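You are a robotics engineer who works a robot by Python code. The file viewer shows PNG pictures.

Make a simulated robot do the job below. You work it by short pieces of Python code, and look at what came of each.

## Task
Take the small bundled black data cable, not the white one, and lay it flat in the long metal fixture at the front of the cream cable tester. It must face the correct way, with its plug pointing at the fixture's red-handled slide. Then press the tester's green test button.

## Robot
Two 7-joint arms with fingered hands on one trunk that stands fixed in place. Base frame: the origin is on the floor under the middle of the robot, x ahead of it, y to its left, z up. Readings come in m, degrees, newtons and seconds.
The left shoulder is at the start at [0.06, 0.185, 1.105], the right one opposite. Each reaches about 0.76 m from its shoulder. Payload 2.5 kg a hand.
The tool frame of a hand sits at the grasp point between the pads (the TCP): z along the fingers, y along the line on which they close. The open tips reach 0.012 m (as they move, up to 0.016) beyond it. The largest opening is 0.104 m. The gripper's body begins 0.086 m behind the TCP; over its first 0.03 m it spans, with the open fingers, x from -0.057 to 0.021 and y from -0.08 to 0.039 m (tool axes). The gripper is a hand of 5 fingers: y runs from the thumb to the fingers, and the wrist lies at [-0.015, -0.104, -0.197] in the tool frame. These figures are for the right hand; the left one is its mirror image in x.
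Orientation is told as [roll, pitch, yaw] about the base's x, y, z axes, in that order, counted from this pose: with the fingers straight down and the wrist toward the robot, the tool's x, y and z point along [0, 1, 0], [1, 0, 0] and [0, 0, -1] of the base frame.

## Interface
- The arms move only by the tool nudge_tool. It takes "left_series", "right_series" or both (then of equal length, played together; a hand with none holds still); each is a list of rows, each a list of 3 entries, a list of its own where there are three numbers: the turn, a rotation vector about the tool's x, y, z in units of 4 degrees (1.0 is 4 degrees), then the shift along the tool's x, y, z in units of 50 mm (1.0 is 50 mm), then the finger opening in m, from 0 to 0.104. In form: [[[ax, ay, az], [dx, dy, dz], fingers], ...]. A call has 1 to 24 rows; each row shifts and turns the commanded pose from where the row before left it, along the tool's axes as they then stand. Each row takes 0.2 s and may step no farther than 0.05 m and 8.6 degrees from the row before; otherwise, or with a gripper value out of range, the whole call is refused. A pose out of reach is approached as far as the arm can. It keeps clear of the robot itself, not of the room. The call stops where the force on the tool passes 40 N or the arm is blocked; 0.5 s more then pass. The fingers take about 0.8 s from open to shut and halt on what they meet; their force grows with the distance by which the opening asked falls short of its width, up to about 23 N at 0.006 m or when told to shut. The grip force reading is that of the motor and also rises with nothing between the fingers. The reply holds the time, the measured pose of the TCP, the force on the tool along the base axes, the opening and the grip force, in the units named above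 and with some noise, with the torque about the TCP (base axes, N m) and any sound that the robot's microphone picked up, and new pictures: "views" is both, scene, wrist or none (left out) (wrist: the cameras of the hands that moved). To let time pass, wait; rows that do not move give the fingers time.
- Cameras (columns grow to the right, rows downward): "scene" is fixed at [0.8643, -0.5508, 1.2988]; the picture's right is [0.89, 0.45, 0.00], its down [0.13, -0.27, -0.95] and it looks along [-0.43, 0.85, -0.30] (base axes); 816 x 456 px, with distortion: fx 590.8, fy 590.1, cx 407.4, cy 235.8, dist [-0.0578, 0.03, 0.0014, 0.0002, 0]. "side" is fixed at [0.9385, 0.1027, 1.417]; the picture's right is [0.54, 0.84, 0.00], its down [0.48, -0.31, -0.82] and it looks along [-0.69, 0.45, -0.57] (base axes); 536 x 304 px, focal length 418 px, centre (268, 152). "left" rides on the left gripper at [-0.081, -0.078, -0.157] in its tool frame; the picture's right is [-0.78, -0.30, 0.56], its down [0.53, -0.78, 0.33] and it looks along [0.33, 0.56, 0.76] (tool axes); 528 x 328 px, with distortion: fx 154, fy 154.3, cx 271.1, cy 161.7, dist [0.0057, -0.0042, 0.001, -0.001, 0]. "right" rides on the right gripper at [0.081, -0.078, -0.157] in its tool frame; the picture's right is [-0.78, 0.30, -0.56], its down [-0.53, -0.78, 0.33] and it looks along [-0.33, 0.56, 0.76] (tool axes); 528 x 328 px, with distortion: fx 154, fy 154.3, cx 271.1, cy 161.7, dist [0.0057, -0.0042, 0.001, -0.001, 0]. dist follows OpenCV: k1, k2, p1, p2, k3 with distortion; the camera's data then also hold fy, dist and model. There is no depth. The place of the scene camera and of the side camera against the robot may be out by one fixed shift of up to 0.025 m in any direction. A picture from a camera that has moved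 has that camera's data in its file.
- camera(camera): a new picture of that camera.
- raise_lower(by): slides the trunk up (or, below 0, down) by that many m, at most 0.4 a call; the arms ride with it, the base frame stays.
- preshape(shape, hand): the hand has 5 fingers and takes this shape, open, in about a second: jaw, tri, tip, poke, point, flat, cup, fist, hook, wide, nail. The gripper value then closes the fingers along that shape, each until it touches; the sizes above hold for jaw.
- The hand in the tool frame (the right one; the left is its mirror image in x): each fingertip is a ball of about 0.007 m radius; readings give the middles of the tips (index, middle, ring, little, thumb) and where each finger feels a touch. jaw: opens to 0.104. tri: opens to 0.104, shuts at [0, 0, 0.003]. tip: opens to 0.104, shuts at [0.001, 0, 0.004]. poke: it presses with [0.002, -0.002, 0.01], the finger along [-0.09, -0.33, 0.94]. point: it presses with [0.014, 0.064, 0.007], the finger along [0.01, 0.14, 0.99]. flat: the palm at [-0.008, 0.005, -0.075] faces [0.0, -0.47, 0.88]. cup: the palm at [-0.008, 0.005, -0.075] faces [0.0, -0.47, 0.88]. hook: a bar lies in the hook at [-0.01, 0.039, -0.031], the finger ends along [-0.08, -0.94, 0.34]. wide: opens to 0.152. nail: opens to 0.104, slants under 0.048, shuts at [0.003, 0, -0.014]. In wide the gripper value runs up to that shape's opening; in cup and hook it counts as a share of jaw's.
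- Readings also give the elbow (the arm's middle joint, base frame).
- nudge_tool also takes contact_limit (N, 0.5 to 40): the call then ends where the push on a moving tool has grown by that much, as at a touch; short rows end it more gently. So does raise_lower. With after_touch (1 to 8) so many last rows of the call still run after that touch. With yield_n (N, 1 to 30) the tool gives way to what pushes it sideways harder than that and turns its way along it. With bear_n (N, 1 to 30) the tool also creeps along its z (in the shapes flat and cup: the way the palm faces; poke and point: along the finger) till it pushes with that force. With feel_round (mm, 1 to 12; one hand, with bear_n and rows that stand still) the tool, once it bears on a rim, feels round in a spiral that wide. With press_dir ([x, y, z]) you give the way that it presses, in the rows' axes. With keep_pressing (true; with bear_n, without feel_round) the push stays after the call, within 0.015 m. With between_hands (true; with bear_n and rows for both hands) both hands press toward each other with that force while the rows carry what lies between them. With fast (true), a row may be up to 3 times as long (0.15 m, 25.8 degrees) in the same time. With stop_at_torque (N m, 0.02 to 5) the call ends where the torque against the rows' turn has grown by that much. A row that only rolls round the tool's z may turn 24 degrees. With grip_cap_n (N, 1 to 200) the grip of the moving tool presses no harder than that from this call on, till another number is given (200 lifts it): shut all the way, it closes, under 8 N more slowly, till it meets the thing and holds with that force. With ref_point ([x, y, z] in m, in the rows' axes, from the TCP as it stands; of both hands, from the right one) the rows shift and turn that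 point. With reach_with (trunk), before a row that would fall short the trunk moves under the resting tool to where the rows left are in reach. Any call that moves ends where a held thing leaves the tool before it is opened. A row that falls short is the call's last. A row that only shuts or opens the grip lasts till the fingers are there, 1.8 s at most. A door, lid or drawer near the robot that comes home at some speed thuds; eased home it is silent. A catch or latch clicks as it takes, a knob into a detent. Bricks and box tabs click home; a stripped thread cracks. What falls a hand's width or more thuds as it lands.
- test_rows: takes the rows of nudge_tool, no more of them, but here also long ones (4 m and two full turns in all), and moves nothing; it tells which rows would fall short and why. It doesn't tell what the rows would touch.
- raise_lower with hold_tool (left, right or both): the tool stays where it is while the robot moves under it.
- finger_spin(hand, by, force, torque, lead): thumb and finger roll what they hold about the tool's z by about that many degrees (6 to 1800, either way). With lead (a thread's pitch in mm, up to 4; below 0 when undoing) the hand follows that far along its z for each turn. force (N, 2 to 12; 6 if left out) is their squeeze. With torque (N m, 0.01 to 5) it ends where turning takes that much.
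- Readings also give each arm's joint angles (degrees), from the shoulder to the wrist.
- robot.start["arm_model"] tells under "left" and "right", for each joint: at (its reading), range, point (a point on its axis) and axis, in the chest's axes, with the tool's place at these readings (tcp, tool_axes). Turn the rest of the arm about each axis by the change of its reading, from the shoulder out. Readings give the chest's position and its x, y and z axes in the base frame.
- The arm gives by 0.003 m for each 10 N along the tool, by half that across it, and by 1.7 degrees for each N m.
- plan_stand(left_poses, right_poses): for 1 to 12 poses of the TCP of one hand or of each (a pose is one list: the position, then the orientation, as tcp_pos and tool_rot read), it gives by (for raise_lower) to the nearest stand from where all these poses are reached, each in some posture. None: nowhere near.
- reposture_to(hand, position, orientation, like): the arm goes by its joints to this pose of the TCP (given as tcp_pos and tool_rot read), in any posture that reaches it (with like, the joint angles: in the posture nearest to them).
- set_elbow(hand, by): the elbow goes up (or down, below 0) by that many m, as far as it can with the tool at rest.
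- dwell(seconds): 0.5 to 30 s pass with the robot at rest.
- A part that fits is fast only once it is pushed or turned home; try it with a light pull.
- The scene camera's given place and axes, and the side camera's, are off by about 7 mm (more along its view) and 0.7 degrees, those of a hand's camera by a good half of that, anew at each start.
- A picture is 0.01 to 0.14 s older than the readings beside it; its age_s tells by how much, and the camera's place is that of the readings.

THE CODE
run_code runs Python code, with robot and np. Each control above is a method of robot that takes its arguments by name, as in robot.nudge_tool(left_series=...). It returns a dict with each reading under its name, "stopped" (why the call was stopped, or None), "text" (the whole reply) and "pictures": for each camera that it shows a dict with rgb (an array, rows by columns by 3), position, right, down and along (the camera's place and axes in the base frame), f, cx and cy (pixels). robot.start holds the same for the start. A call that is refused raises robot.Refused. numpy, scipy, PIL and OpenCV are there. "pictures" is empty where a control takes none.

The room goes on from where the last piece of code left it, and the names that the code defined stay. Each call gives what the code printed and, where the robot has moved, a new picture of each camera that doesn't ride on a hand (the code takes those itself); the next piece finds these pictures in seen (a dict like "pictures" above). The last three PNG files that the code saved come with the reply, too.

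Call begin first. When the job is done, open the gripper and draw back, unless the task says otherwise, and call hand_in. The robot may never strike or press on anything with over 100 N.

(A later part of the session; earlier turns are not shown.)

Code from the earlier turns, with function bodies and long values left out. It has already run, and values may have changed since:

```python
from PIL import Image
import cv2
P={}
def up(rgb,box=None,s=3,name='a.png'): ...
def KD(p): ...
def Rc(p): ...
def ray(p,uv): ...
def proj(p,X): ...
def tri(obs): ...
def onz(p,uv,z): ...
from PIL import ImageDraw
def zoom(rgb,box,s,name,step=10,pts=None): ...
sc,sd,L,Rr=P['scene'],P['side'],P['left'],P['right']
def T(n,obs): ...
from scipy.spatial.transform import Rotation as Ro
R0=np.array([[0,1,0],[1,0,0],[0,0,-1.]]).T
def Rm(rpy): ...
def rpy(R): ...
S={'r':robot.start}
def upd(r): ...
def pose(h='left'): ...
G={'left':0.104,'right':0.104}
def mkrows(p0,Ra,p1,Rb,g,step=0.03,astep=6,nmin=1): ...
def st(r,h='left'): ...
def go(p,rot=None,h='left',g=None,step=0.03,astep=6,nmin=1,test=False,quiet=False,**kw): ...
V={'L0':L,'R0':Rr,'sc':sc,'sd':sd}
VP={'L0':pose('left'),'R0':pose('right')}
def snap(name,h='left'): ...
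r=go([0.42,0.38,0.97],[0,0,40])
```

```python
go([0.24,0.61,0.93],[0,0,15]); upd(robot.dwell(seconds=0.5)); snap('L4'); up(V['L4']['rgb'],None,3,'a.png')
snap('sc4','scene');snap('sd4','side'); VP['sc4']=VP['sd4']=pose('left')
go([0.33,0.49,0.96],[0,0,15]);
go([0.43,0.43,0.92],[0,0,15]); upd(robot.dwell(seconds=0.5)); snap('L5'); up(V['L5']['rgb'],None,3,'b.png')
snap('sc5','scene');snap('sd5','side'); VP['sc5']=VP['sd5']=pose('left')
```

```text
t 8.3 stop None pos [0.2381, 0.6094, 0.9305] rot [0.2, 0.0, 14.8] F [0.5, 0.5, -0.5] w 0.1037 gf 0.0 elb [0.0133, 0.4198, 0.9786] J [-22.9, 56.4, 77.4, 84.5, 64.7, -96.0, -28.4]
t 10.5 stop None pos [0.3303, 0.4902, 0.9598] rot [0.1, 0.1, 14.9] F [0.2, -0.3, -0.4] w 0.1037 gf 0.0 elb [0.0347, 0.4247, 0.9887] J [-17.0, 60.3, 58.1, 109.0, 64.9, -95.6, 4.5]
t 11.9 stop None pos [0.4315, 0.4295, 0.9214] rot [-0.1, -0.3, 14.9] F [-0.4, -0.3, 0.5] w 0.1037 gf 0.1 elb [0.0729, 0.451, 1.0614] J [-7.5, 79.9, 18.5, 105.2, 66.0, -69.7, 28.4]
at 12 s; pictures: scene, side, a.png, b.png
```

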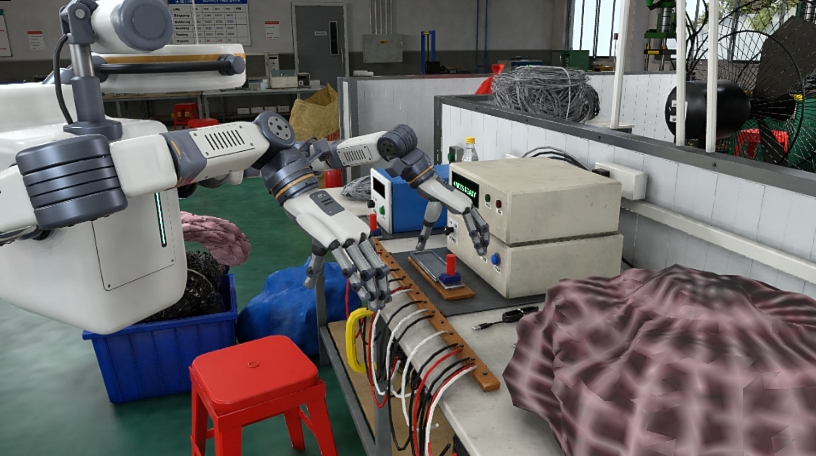

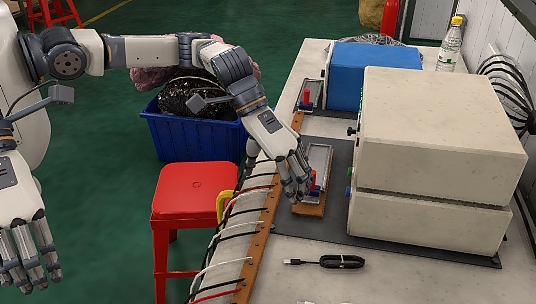

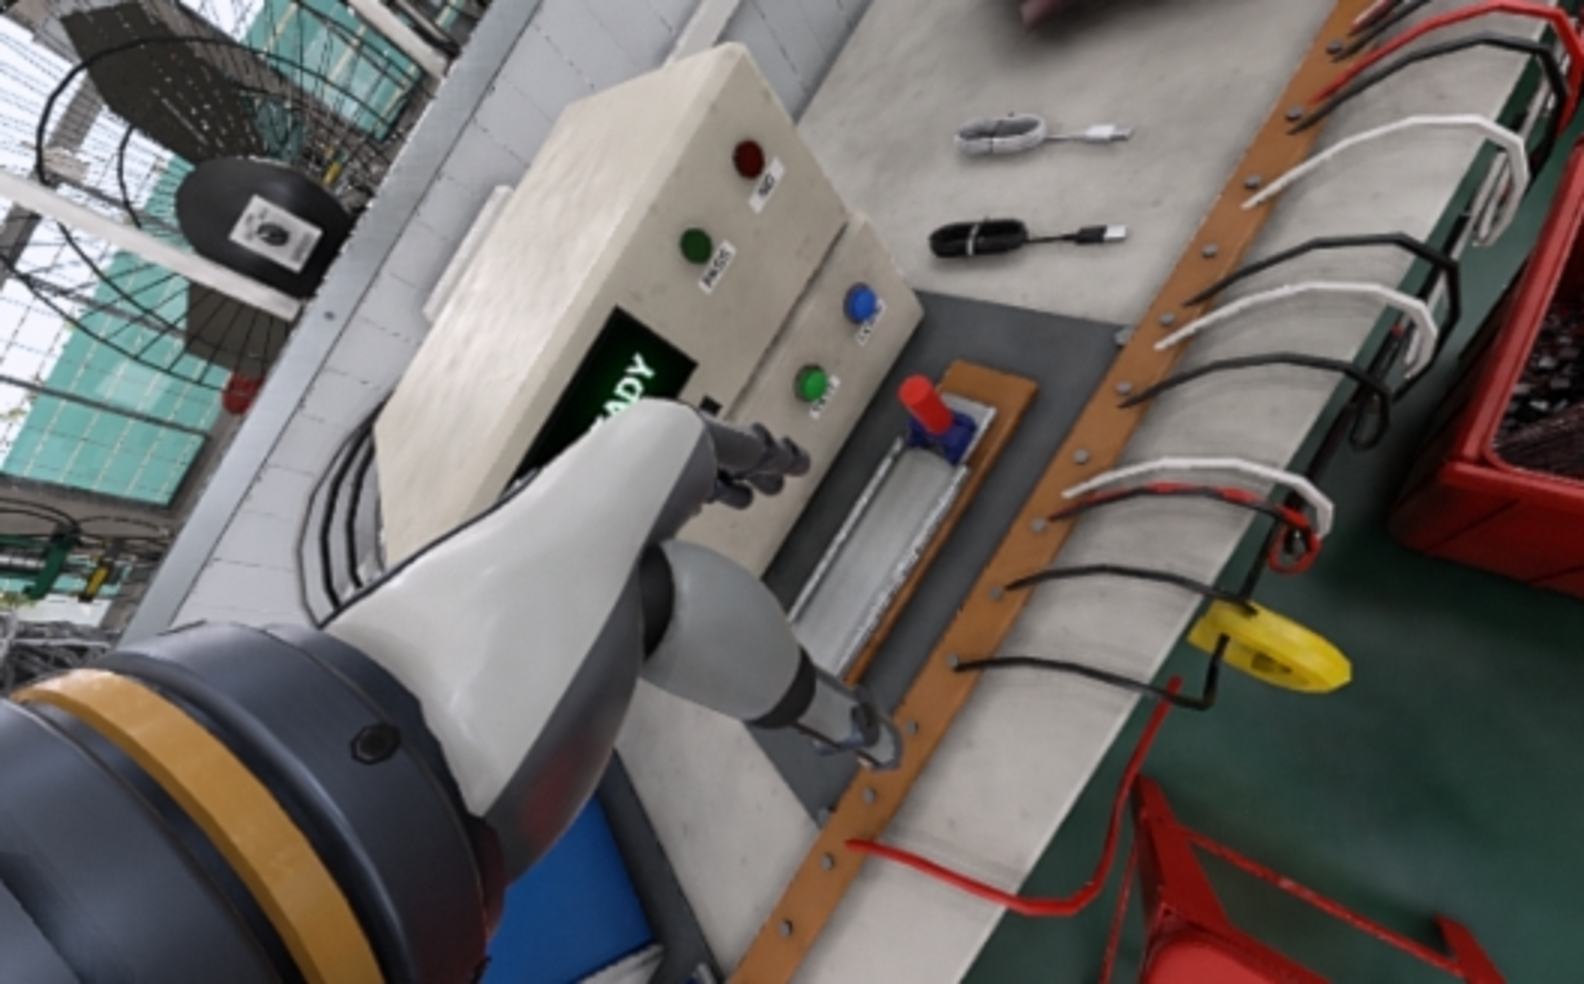

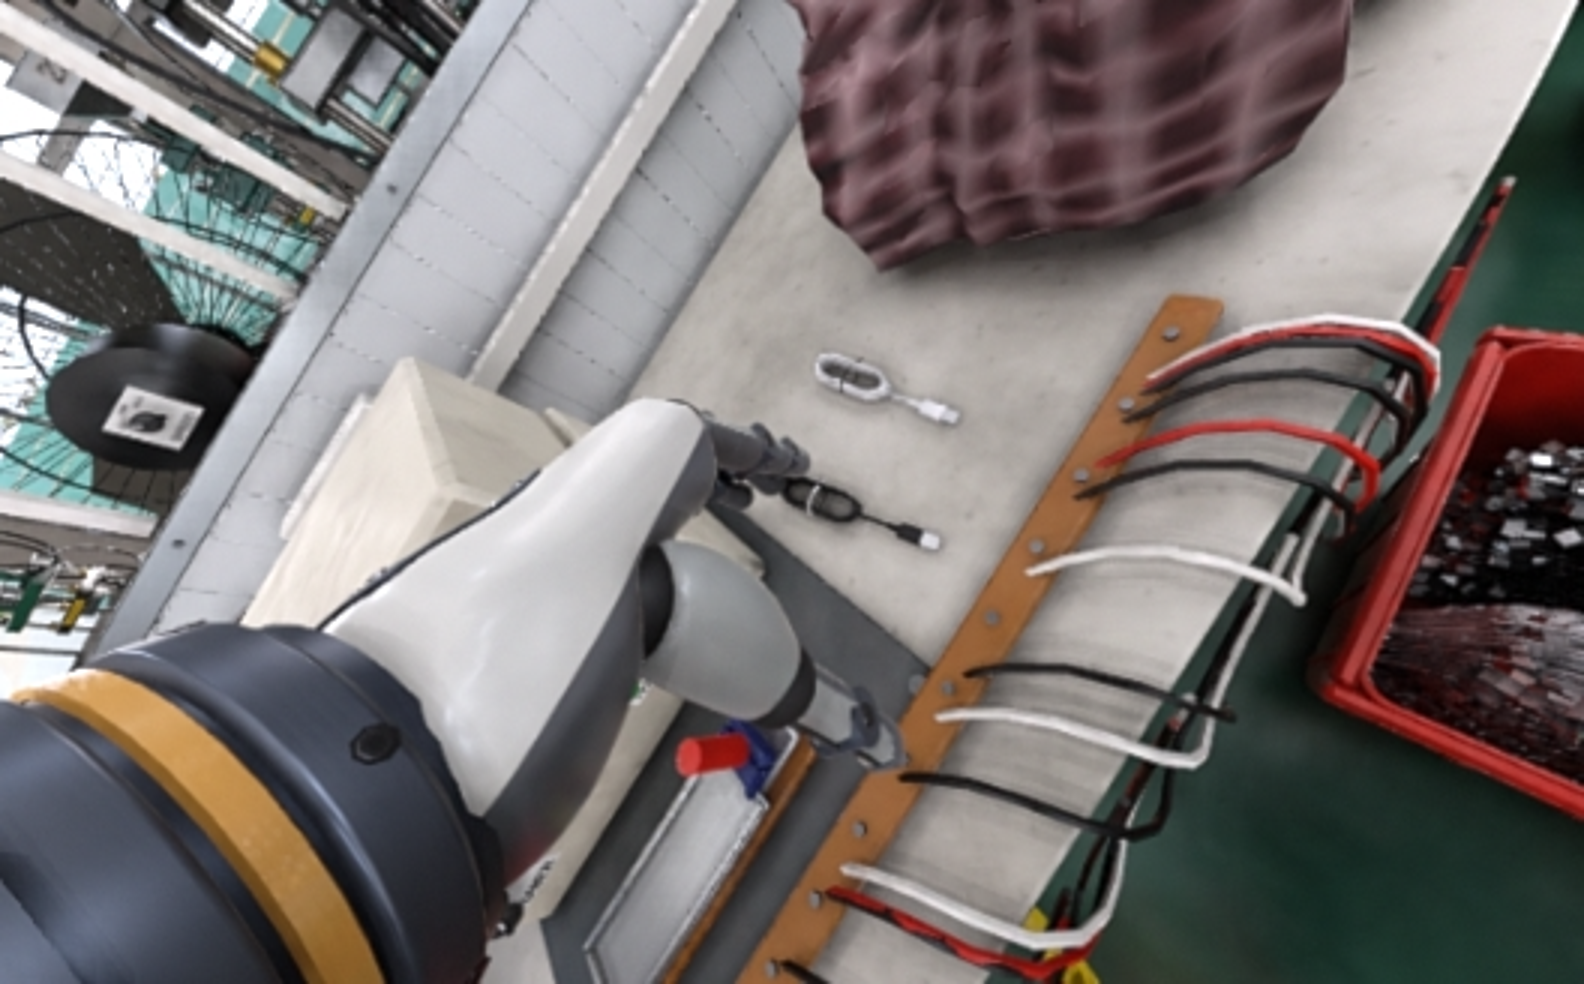

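```python
from scipy.optimize import least_squares
OB={}
def add(view,d,s=1):
    for k,(x,y) in d.items():
        OB.setdefault(k,{})[view]=((x+.5)/s-.5,(y+.5)/s-.5)
add('L5',dict(n0=(1171,333),n1=(1127,404),n2=(1081,475),n3=(1037,546),n4=(993,617),n5=(948,688),n7=(859,829),n8=(816,899),n9=(772,968),red=(689,756),plug=(939,543),wplug=(957,417),tfR=(585,946),tnL=(767,805),tie=(813,495),ttop=(443,490),tback=(408,357)),3)
add('L1',dict(n0=(1207,439),n1=(1131,486),n2=(1062,531),n3=(999,571),n4=(941,608),n5=(888,642),n6=(839,674),plug=(930,533),wplug=(995,433),bnR=(783,560),tie=(851,452),ttop=(571,388),tback=(555,220),btail=(833,426)),3)
add('L2',dict(n1=(1539,295),n2=(1434,360),n3=(1336,419),n4=(1246,472),n5=(1164,521),n6=(1090,566),n7=(1022,605),n8=(962,643),n9=(907,676),red=(901,497),plug=(1196,398),wplug=(1277,273),green=(833,436),blue=(902,378),PASS=(739,330),NG=(808,262),bnR=(973,452),bnL=(1027,516),tie=(1057,319),tnL=(934,567),ttop=(822,158),tback=(699,52),tbot=(973,382),btail=(1016,303)),3)
add('L3',dict(n5=(1562,344),n6=(1441,411),n7=(1329,470),n8=(1229,523),n9=(1140,570),n10=(1060,613),n11=(989,650),n12=(923,684),red=(1171,320),plug=(1571,201),green=(1039,271),blue=(1145,187),PASS=(1009,41),bnR=(1217,300),bnL=(1316,363),tfR=(879,520),tfL=(913,587),tnL=(1172,430),tnR=(1106,371),tie=(1328,136),tbot=(1203,226),btail=(1253,130),tleft=(587,365),tbotL=(815,505)),3)
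add('L4',dict(n5=(1166,319),n4=(1210,251),n3=(1253,182),n2=(1294,114),n1=(1334,47),n6=(1123,387),n7=(1081,456),n8=(1038,524),n9=(996,592),n10=(953,660),n11=(911,727),n12=(869,795),red=(914,389),plug=(1126,232),wplug=(1132,132),green=(815,384),blue=(863,303),PASS=(696,245),NG=(749,158),bnR=(955,360),bnL=(1038,380),tnL=(968,468),tnR=(899,438),tie=(975,235),ttop=(738,45),tbot=(923,313),btail=(930,241)),3)
add('L0',dict(n5=(313,204.3),n4=(318.3,186.3),n3=(323.8,168.7),n2=(329.2,151.7),n1=(334.3,135.2),n6=(307,223.7),n8=(294.4,264.3),n9=(287.7,285.6),n10=(280.8,308.3),plug=(303.5,175.2),wplug=(300.5,146.2),tie=(270.5,172),tfR=(236,306),tfL=(250.8,323.5),bnL=(290,219.5),bnR=(271,210.5),btail=(261,171.5)))
add('sd',dict(n5=(262,226.5),n4=(256.5,243.5),n3=(250.5,263),n6=(267,210.7),n7=(271.8,196),n8=(276,183),n9=(280,170.8),n10=(283.5,159.3),n11=(287,148.7),n12=(290,139),plug=(283,261),tie=(342,258),red=(311,171.5),green=(347.7,171),blue=(345.7,191),tfL=(309,142.5),tfR=(331,145),bnL=(290.5,211.5),bnR=(322,215.5),tbot=(347.5,233.5),ttop=(360,139),btail=(364.3,260.5),tback=(527,155)))
add('sc',dict(n5=(432.5,311),n4=(441.3,321.3),n3=(450.8,333),n6=(424.7,301.5),n7=(417,292.3),n8=(410,284.2),n9=(403.5,276.5),n10=(397.5,269),n11=(391.6,262),n12=(386,255.6),plug=(472.5,328),tie=(520,309.5),red=(450.3,254.5),green=(480.5,249),blue=(493.5,259),PASS=(486.7,197.3),NG=(497.7,203.3),tfL=(410,251.5),tfR=(432,250),bnL=(444.5,297.5),bnR=(474.5,292.5),tbot=(507,298),ttop=(508,192),tbotL=(446.5,246)))
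add('R0',dict(n0=(337,238),n1=(276,236),n2=(206,233),n3=(121,233),n4=(18,233),plug=(68,180),wplug=(208,155)),2)
def grp(v): return 'L' if v[0]=='L' else 'R' if v[0]=='R' else v[:2]
CAL={g:np.zeros(6) for g in ['L','R','sc','sd']}
def corr(p,c):
    R=Rc(p); q=dict(p)
    q['position']=np.array(p['position'])+R.T@c[:3]
    R2=Ro.from_rotvec(c[3:]).as_matrix()@R
    q['right'],q['down'],q['along']=R2
    return q
def C(v): return corr(V[v],CAL[grp(v)])
FIX=[] # (view, X, uv, sigma)
def BA():
    names=[k for k in OB if len(OB[k])>=2]
    X0=np.array([tri([(C(v),uv) for v,uv in OB[k].items()])[0] for k in names])
    gs=list(CAL); views=sorted({v for k in names for v in OB[k]}|{f[0] for f in FIX})
    hv=[v for v in views if v[0] in 'LR']
    sig={'L':[.003]*3+[.006]*3,'R':[.003]*3+[.006]*3,'sc':[.02]*3+[.012]*3,'sd':[.02]*3+[.012]*3}
    def f(x,det=False):
        cs={g:x[6*i:6*i+6] for i,g in enumerate(gs)}
        dv={v:x[24+6*i:30+6*i] for i,v in enumerate(hv)}
        X=x[24+6*len(hv):].reshape(-1,3); res=[];D={}
        for v in views:
            p=corr(V[v],cs[grp(v)]+dv.get(v,0))
            idx=[i for i,k in enumerate(names) if v in OB[k]]
            if idx:
                e=proj(p,X[idx])-np.array([OB[names[i]][v] for i in idx])
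                res.append((e/0.5).ravel())
                for i,ee in zip(idx,e): D[(names[i],v)]=ee
            for j,ff in enumerate(FIX):
                if ff[0]==v:
                    e=proj(p,ff[1])[0]-ff[2]; res.append(e/ff[3]); D[('fix%d'%j,v)]=e
        for g in gs: res.append(cs[g]/sig[g])
        for v in hv: res.append(dv[v]/([.0007]*3+[.002]*3))
        return D if det else np.concatenate(res)
    x0=np.concatenate([CAL[g] for g in gs]+[np.zeros(6*len(hv)),X0.ravel()])
    s=least_squares(f,x0,loss='soft_l1',x_scale=0.01,max_nfev=40)
    for i,g in enumerate(gs): CAL[g]=s.x[6*i:6*i+6]; print(g,(CAL[g][:3]*1000).round(1),np.degrees(CAL[g][3:]).round(2))
    D=f(s.x,True); print('rms',np.sqrt(np.mean([e@e for e in D.values()])))
    print({k:e.round(1) for k,e in D.items() if np.linalg.norm(e)>1.2})
    return dict(zip(names,s.x[24+6*len(hv):].reshape(-1,3)))
W=BA()
for k,v in W.items(): print(k,v.round(4))
```

```text
L [ 0.2 -1.8  6.5] [ 0.11 -0.1   0.04]
R [ 3.1 -3.8  0.3] [-0.16 -0.37 -0.01]
sc [-9.4  1.5  0. ] [ 0.78  0.85 -0.79]
sd [2.8 4.  0. ] [ 0.12  0.36 -0.82]
rms 0.4081934838642711
{('tbot', 'L3'): array([-1.4, -0.6])}
n0 [0.5731 0.2542 0.7698]
n1 [0.534  0.2908 0.7772]
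n2 [0.4987 0.3265 0.7776]
n3 [0.4638 0.3617 0.7771]
n4 [0.4285 0.3972 0.7776]
n5 [0.3933 0.4328 0.7775]
n7 [0.3228 0.5039 0.7777]
n8 [0.2876 0.5391 0.777 ]
n9 [0.2525 0.5744 0.7767]
red [0.3699 0.5769 0.8475]
plug [0.485  0.4233 0.7643]
wplug [0.5762 0.389  0.7652]
tfR [0.2479 0.7426 0.7883]
tnL [0.3361 0.5697 0.784 ]
tie [0.5506 0.517  0.775 ]
ttop [0.4956 0.5832 1.0014]
tback [0.6928 0.7782 1.001 ]
n6 [0.358  0.4683 0.7773]
bnR [0.4346 0.5601 0.7748]
btail [0.5773 0.5536 0.7696]
green [0.4135 0.6487 0.8458]
blue [0.4628 0.6    0.8459]
PASS [0.4277 0.6426 0.9696]
NG [0.4667 0.6038 0.9694]
bnL [0.3866 0.5116 0.7745]
tbot [0.5027 0.5758 0.7682]
n10 [0.2169 0.6101 0.777 ]
n11 [0.1819 0.6451 0.7772]
n12 [0.1462 0.681  0.7766]
tfL [0.2066 0.6998 0.79  ]
tnR [0.368  0.608  0.8028]
tbotL [0.2537 0.8198 0.7741]
at 12 s; pictures: none, as the robot has not moved
```

```python
ua=np.array([-1,1,0])/2**.5; ub=np.array([1,1,0])/2**.5; uz=np.array([0,0,1.])
def AB(a,b,z): return a*ua+b*ub+z*uz
def ab(X): X=np.array(X); return np.array([X@ua,X@ub,X[2]]).round(4)
def ortho(v,a0,a1,b0,b1,z,res=0.0004,grid=0.01):
    # picture: right = -a, up = +b
    A=np.arange(a1,a0,-res);B=np.arange(b1,b0,-res)
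    aa,bb=np.meshgrid(A,B)
    X=aa.reshape(-1,1)*ua+bb.reshape(-1,1)*ub+z*uz
    p=C(v);K,D=KD(p);Xc=(X-p['position'])@Rc(p).T
    x=Xc[:,0]/Xc[:,2];y=Xc[:,1]/Xc[:,2];r2=x*x+y*y;k=1+D[0]*r2+D[1]*r2*r2
    xd=x*k+2*D[2]*x*y+D[3]*(r2+2*x*x);yd=y*k+D[2]*(r2+2*y*y)+2*D[3]*x*y
    mx=(K[0,0]*xd+K[0,2]).reshape(aa.shape).astype('f4');my=(K[1,1]*yd+K[1,2]).reshape(aa.shape).astype('f4')
    im=Image.fromarray(cv2.remap(p['rgb'],mx,my,cv2.INTER_CUBIC));d=ImageDraw.Draw(im)
    for a in np.arange(np.ceil(a0/grid)*grid,a1,grid):
        X=(a1-a)/res; d.line([(X,0),(X,6)],fill=(255,255,0))
        if round(a/grid)%2==0: d.text((X-8,7),'%d'%round(a*1000),fill=(255,255,0))
        for b in np.arange(np.ceil(b0/grid)*grid,b1,grid):
            d.point((X,(b1-b)/res),fill=(255,0,255))
    for b in np.arange(np.ceil(b0/grid)*grid,b1,grid):
        Y=(b1-b)/res; d.line([(0,Y),(6,Y)],fill=(255,255,0))
        if round(b/grid)%2==0: d.text((8,Y-5),'%d'%round(b*1000),fill=(255,255,0))
    d.text((im.width-60,im.height-12),v+' %.3f'%z,fill=(0,255,255))
    return im
def tile(ims,cols,name):
    w,h=ims[0].size; rows=(len(ims)+cols-1)//cols
    o=Image.new('RGB',(w*cols,h*rows))
    for i,im in enumerate(ims): o.paste(im,((i%cols)*w,(i//cols)*h))
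    o.save(name)
tile([ortho(v,-0.075,0.025,0.62,0.83,0.768,0.0003) for v in ['L1','L2','L3','L5','sd']],5,'a.png')
tile([ortho(v,0.10,0.38,0.62,0.72,0.788,0.00035) for v in ['L0','L2','L3','L4','L5','sd']],2,'b.png')
for k in ['green','blue','red','tie','plug','btail','tbot','ttop','tbotL','tfR','tfL','tnL']: print(k,ab(W[k]))
print('knob',ab(tri([(C('sc'),(446,230)),(C('sd'),(348,131)),(C('L0'),(213,304))])[0]))
```

```text
green [0.1663 0.7511 0.8458]
blue [0.097  0.7515 0.8459]
red [0.1464 0.6695 0.8475]
tie [-0.0237  0.7549  0.775 ]
plug [-0.0436  0.6423  0.7643]
btail [-0.0167  0.7996  0.7696]
tbot [0.0517 0.7626 0.7682]
ttop [0.0619 0.7629 1.0014]
tbotL [0.4002 0.7591 0.7741]
tfR [0.3499 0.7004 0.7883]
tfL [0.3488 0.6409 0.79  ]
tnL [0.1652 0.6405 0.784 ]
knob [0.3573 0.7408 0.8334]
at 12 s; pictures: a.png, b.png
```

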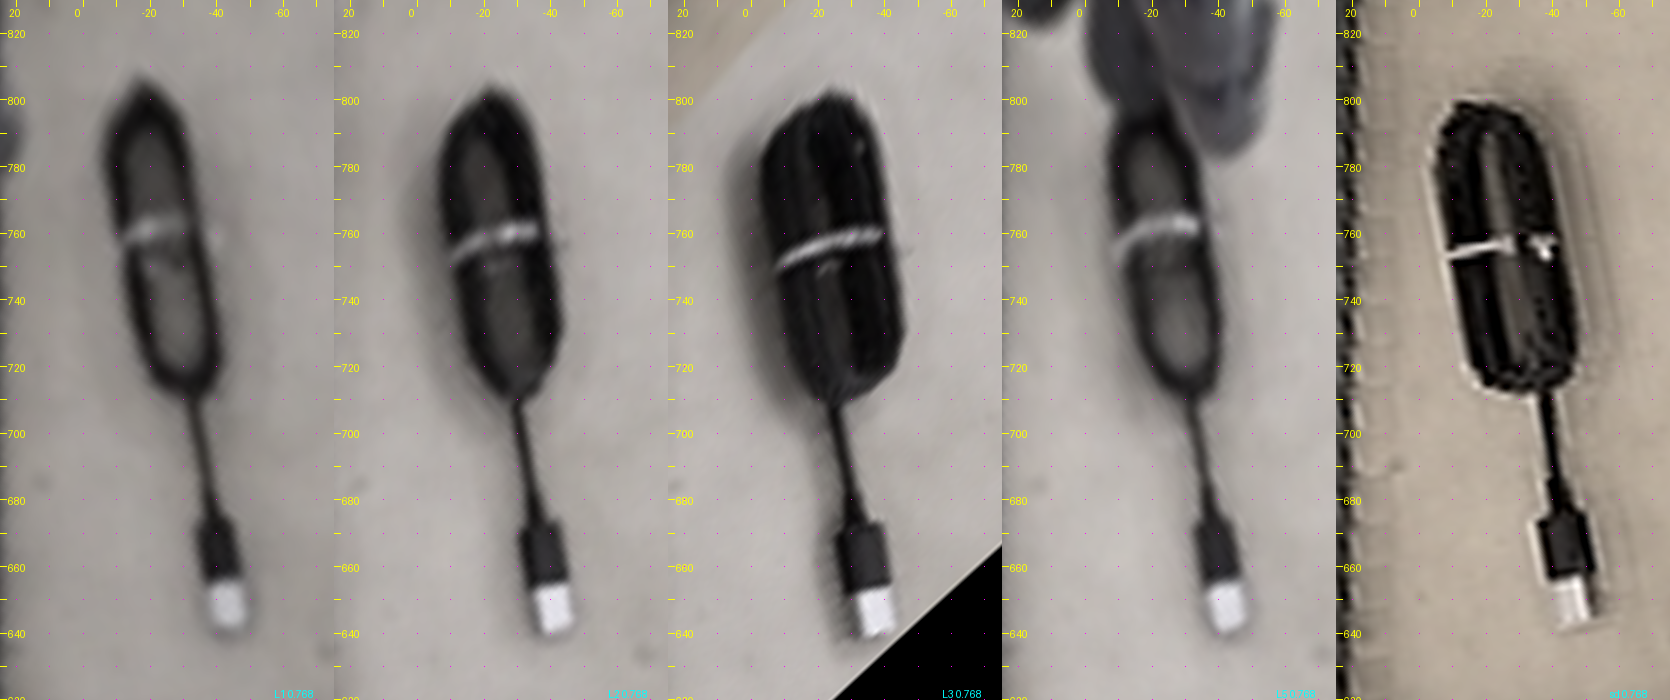

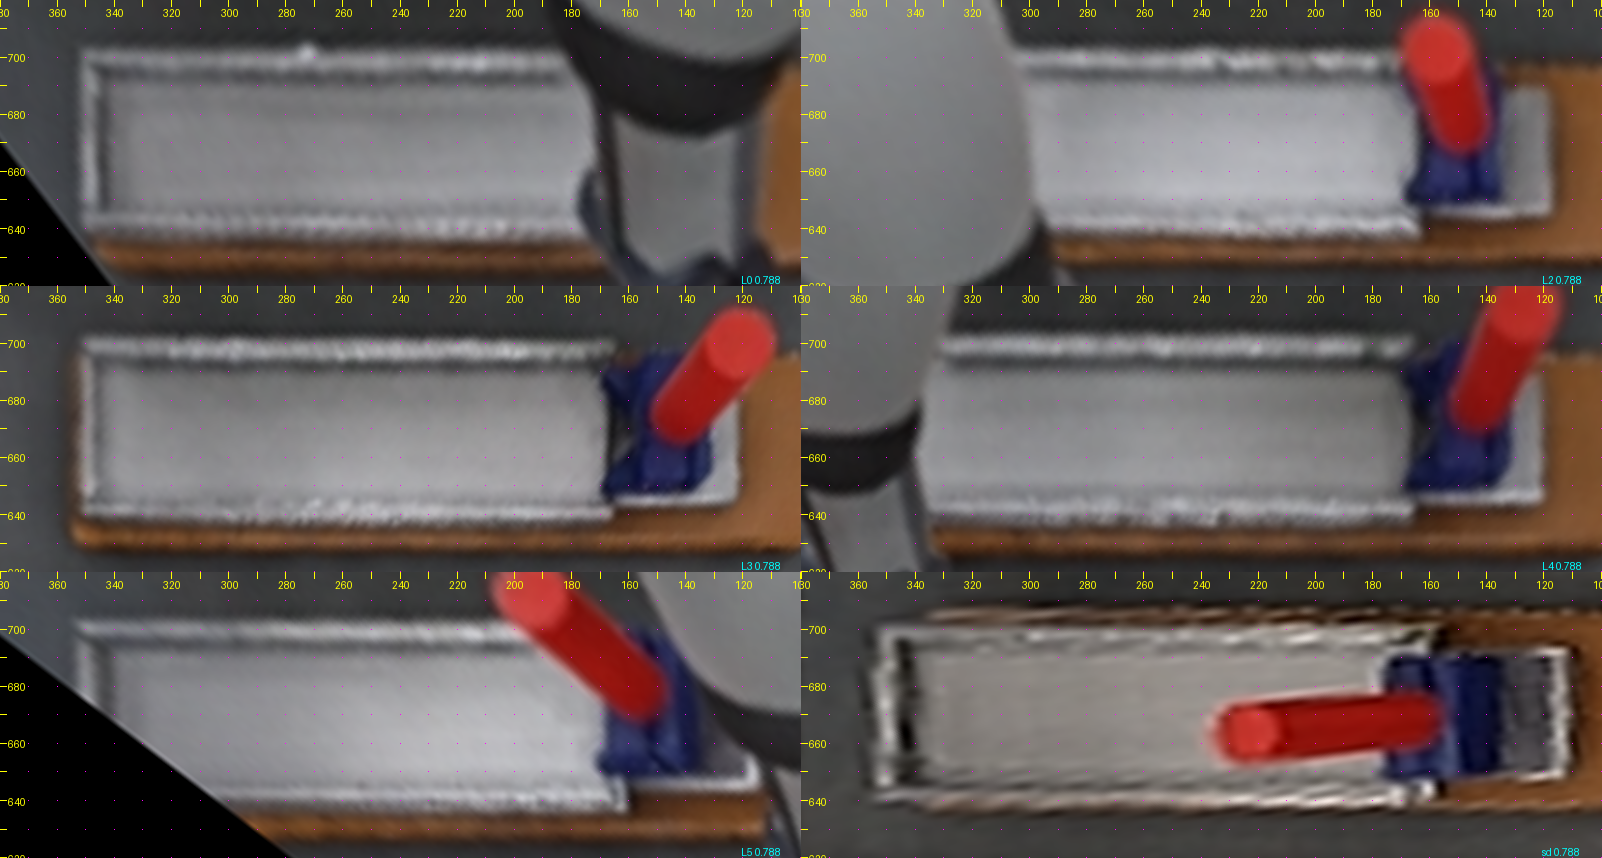

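```python
go([0.42,0.40,0.95],[0,0,15])
ims=[]
for sh in ['tri','tip','nail']:
    r=upd(robot.preshape(shape=sh,hand='left'))
    for g in [0.05,0.028]:
        r=upd(robot.nudge_tool(left_series=[[[0,0,0],[0,0,0],g]]*3))
        print(sh,g,r['left_gripper_width'],r['left_fingertips'])
    a=robot.camera(camera='scene')['pictures']['scene']; b=robot.camera(camera='left')['pictures']['left']; c=robot.camera(camera='side')['pictures']['side']
    V['sc_'+sh]=a;V['L_'+sh]=b;V['sd_'+sh]=c;VP[sh]=(pose(),r['left_fingertips'])
    ims.append(Image.fromarray(a['rgb']).crop((370,120,500,250)).resize((520,520),Image.BICUBIC))
    ims.append(Image.fromarray(b['rgb']).crop((190,120,320,250)).resize((520,520),Image.BICUBIC))
    ims.append(Image.fromarray(c['rgb']).crop((200,80,330,210)).resize((520,520),Image.BICUBIC))
G['left']=0.028
tile(ims,3,'a.png')
```

```text
t 13.2 stop None pos [0.4202, 0.4025, 0.9491] rot [-0.1, 0.1, 15.3] F [-0.7, -1.4, -0.2] w 0.1037 gf 0.1 elb [0.076, 0.4538, 1.0702] J [-6.3, 81.6, 21.4, 112.1, 66.9, -76.3, 34.4]
tri 0.05 0.05 [[-0.0085, 0.032, 0.0036], [0.0088, 0.0322, 0.0028], [0.0242, -0.007, -0.0551], [0.0358, -0.0086, -0.0624], [-0.0003, -0.0333, 0.003]]
tri 0.028 0.0283 [[-0.0085, 0.0209, 0.0041], [0.0093, 0.021, 0.0043], [0.0256, -0.0077, -0.056], [0.037, -0.0069, -0.0619], [0.0002, -0.0221, 0.0037]]
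tip 0.05 0.0493 [[-0.0004, 0.0311, 0.0032], [0.0089, -0.0041, -0.0484], [0.0256, -0.0077, -0.056], [0.0358, -0.0082, -0.0618], [0.0003, -0.0326, 0.0037]]
tip 0.028 0.0267 [[0.0002, 0.0197, 0.0032], [0.0086, -0.004, -0.0472], [0.0244, -0.0078, -0.055], [0.0358, -0.0082, -0.0618], [-0.0006, -0.0223, 0.0032]]
nail 0.05 0.0505 [[-0.0013, 0.0322, -0.0119], [0.0086, -0.004, -0.0472], [0.0244, -0.0078, -0.055], [0.0372, -0.0077, -0.0614], [0.0001, -0.0326, -0.0134]]
nail 0.028 0.0276 [[-0.0023, 0.0208, -0.0145], [0.0086, -0.004, -0.0472], [0.0244, -0.0078, -0.055], [0.0362, -0.0085, -0.0616], [-0.002, -0.0222, -0.0147]]
at 26 s; pictures: scene, side, a.png
```

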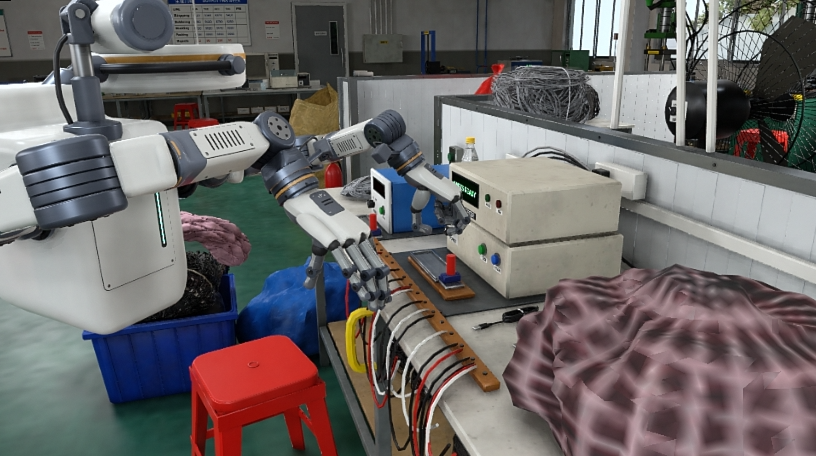

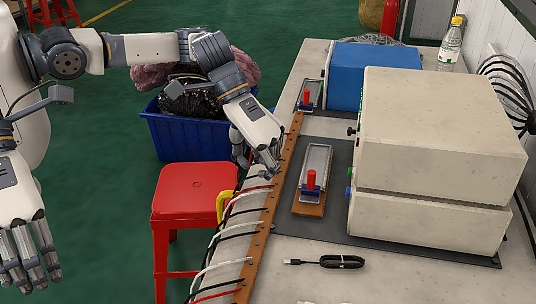

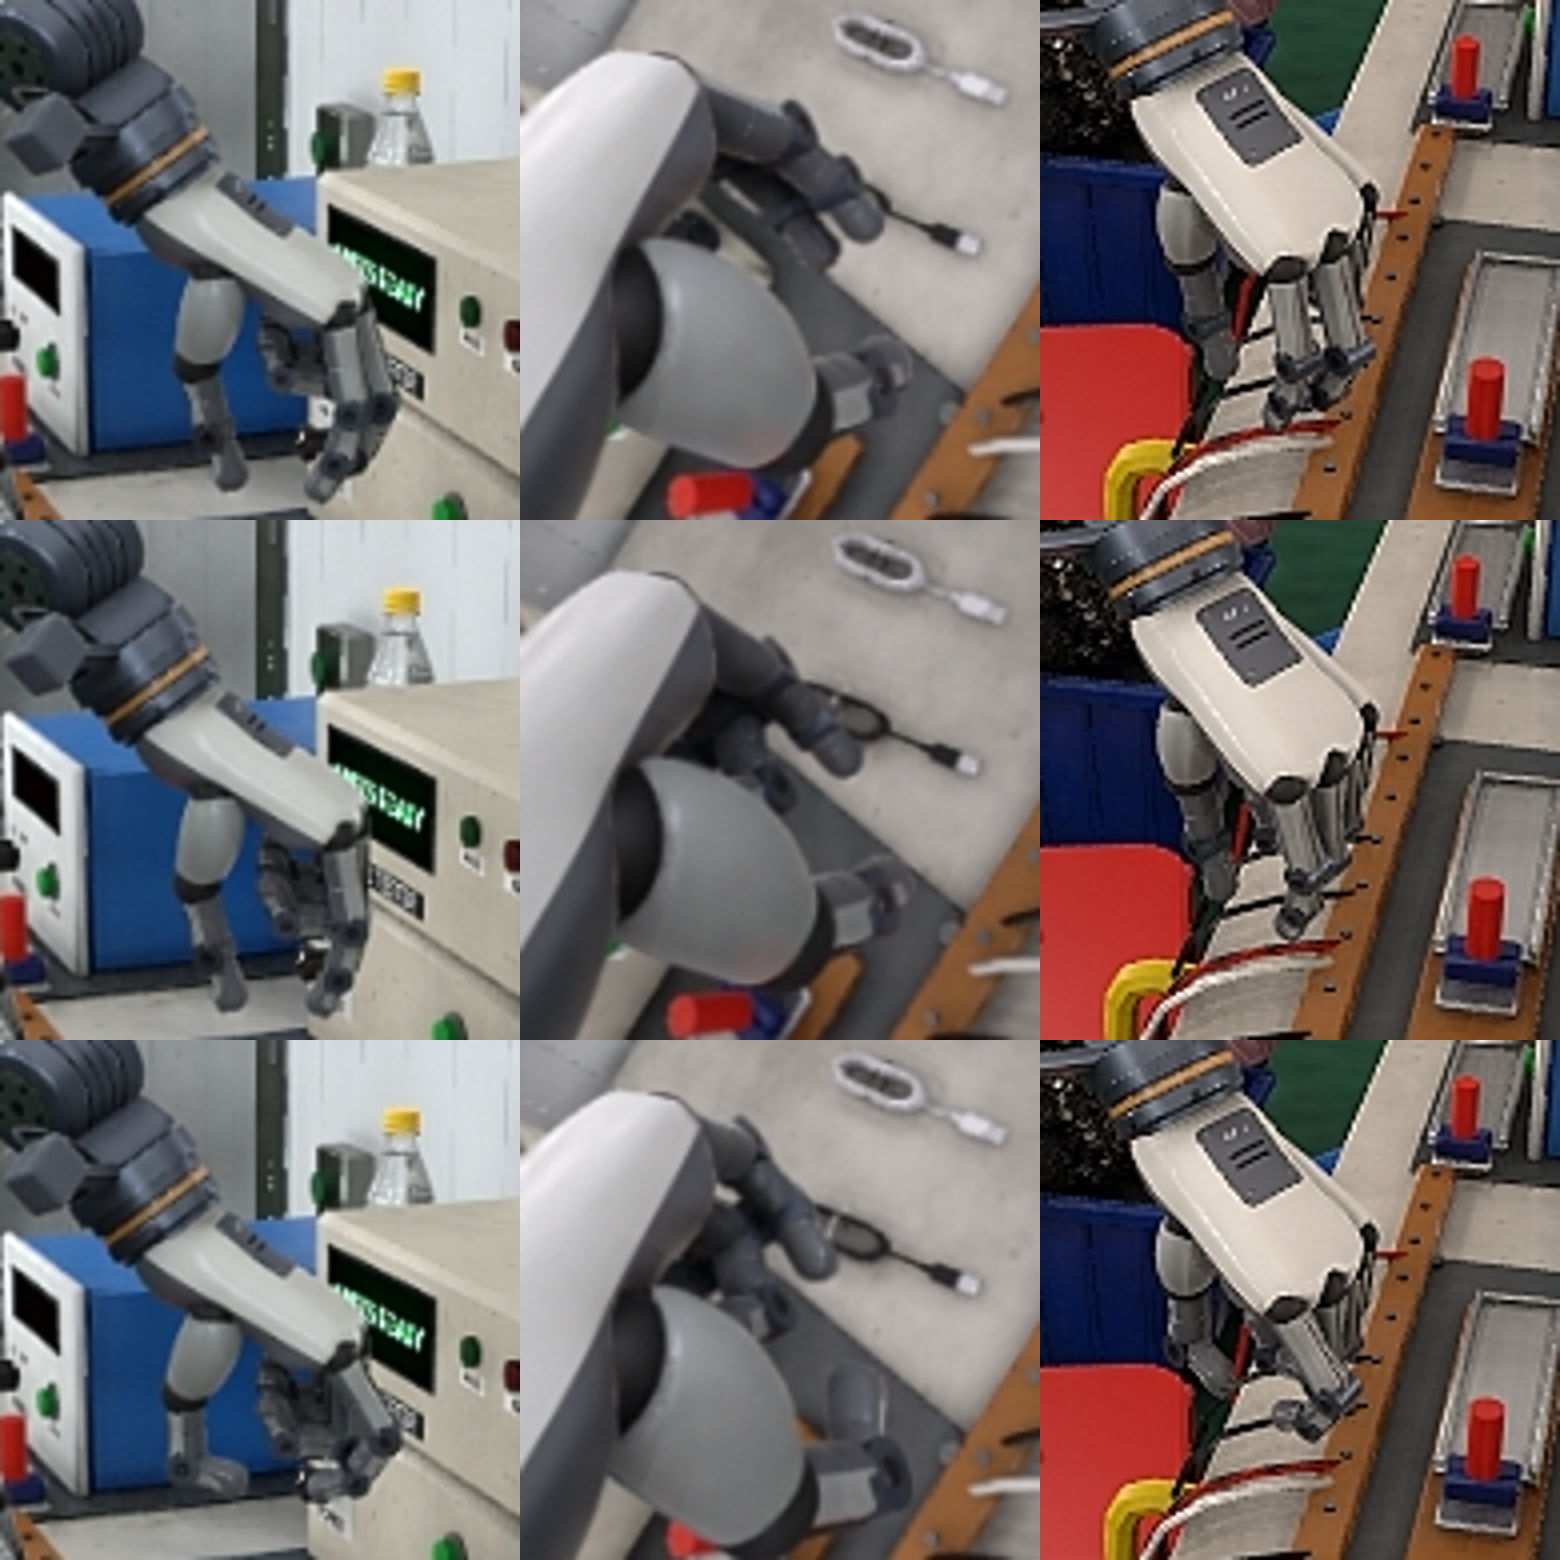

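```python
r=upd(robot.preshape(shape='tip',hand='left'))
r=upd(robot.nudge_tool(left_series=[[[0,0,0],[0,0,0],0.052]]*3)); G['left']=0.052; st(r)
def RT(yaw,lean=0,pitch=0): return Rm([0,0,yaw])@Ro.from_euler('y',lean,degrees=True).as_matrix()@Ro.from_euler('x',pitch,degrees=True).as_matrix()
Rg=RT(-36,25); Rp=RT(45,25)
print(rpy(Rg),rpy(Rp))
def testpath(wps,h='left'):
    p,R=pose(h);rows=[]
    for q,Q in wps:
        rows+=mkrows(p,R,np.array(q),Q,G[h],step=0.08,astep=20);p,R=np.array(q),Q
    print(len(rows)); print(robot.test_rows(**{h+'_series':rows})['text'])
testpath([(AB(-0.03,0.64,0.90),Rg),(AB(-0.025,0.7476,0.83),Rg),(AB(-0.025,0.7476,0.772),Rg),(AB(-0.025,0.70,0.90),Rg),(AB(0.1,0.64,0.92),RT(5,25)),(AB(0.285,0.67,0.90),Rp),(AB(0.285,0.67,0.79),Rp)])
```

```text
t 28.2 stop None pos [0.4202, 0.4023, 0.9493] rot [-0.1, 0.1, 15.2] F [0.9, 0.1, 0.2] w 0.0516 gf 0.0 elb [0.076, 0.4538, 1.0702] J [-6.2, 81.7, 21.4, 112.0, 67.1, -76.3, 34.3]
[ 25.   0. -36.] [25.  0. 45.]
16
every row is in reach
left fingertips at the last pose, as now bent (base frame): [[0.294, 0.699, 0.787], [0.277, 0.663, 0.837], [0.267, 0.669, 0.851], [0.261, 0.673, 0.861], [0.247, 0.651, 0.788]]
at 28 s; pictures: scene, side
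```

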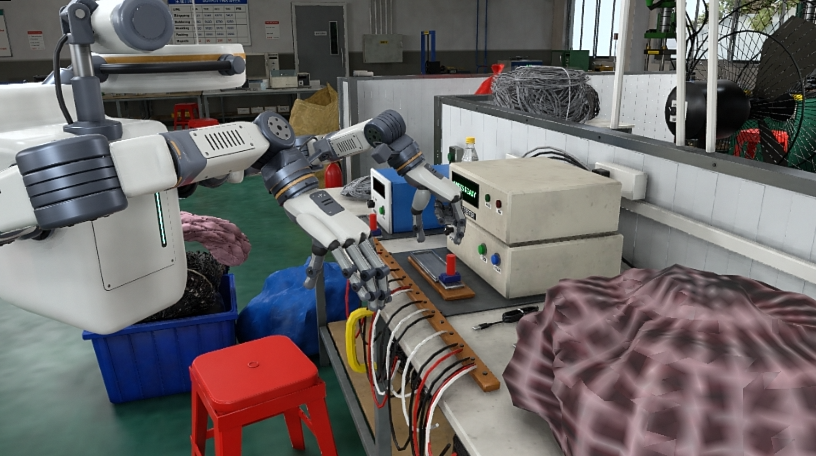

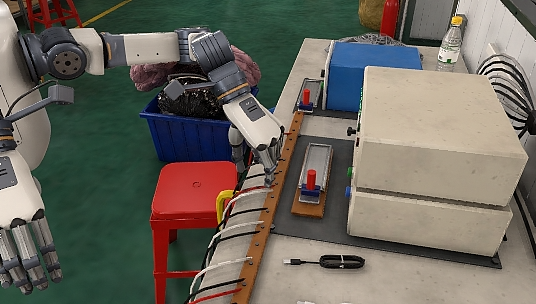

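```python
go(AB(-0.03,0.64,0.90),Rg)
go(AB(-0.027,0.72,0.85),Rg,step=0.015,contact_limit=6); upd(robot.dwell(seconds=0.5))
snap('L6');snap('sc6','scene');snap('sd6','side');VP['sc6']=VP['sd6']=pose(); FT={'6':S['r']['left_fingertips']}
up(V['L6']['rgb'],None,3,'a.png'); up(V['sd6']['rgb'],(150,60,450,304),4,'b.png'); up(V['sc6']['rgb'],(350,140,600,350),5,'c.png')
```

```text
t 30.7 stop None pos [0.4742, 0.4311, 0.9008] rot [25.0, -0.2, -36.1] F [0.4, -1.0, 0.1] w 0.0521 gf 0.0 elb [0.0945, 0.4519, 1.1359] J [-21.5, 98.2, 10.4, 96.4, 95.2, -34.3, -35.8]
t 34.9 stop None pos [0.5288, 0.4899, 0.8495] rot [25.0, 0.2, -36.1] F [0.7, 0.1, -0.9] w 0.0521 gf 0.1 elb [0.1701, 0.4306, 1.1313] J [-67.7, 112.0, 38.1, 65.7, 139.2, -26.5, -75.7]
at 35 s; pictures: scene, side, a.png, b.png, c.png
```

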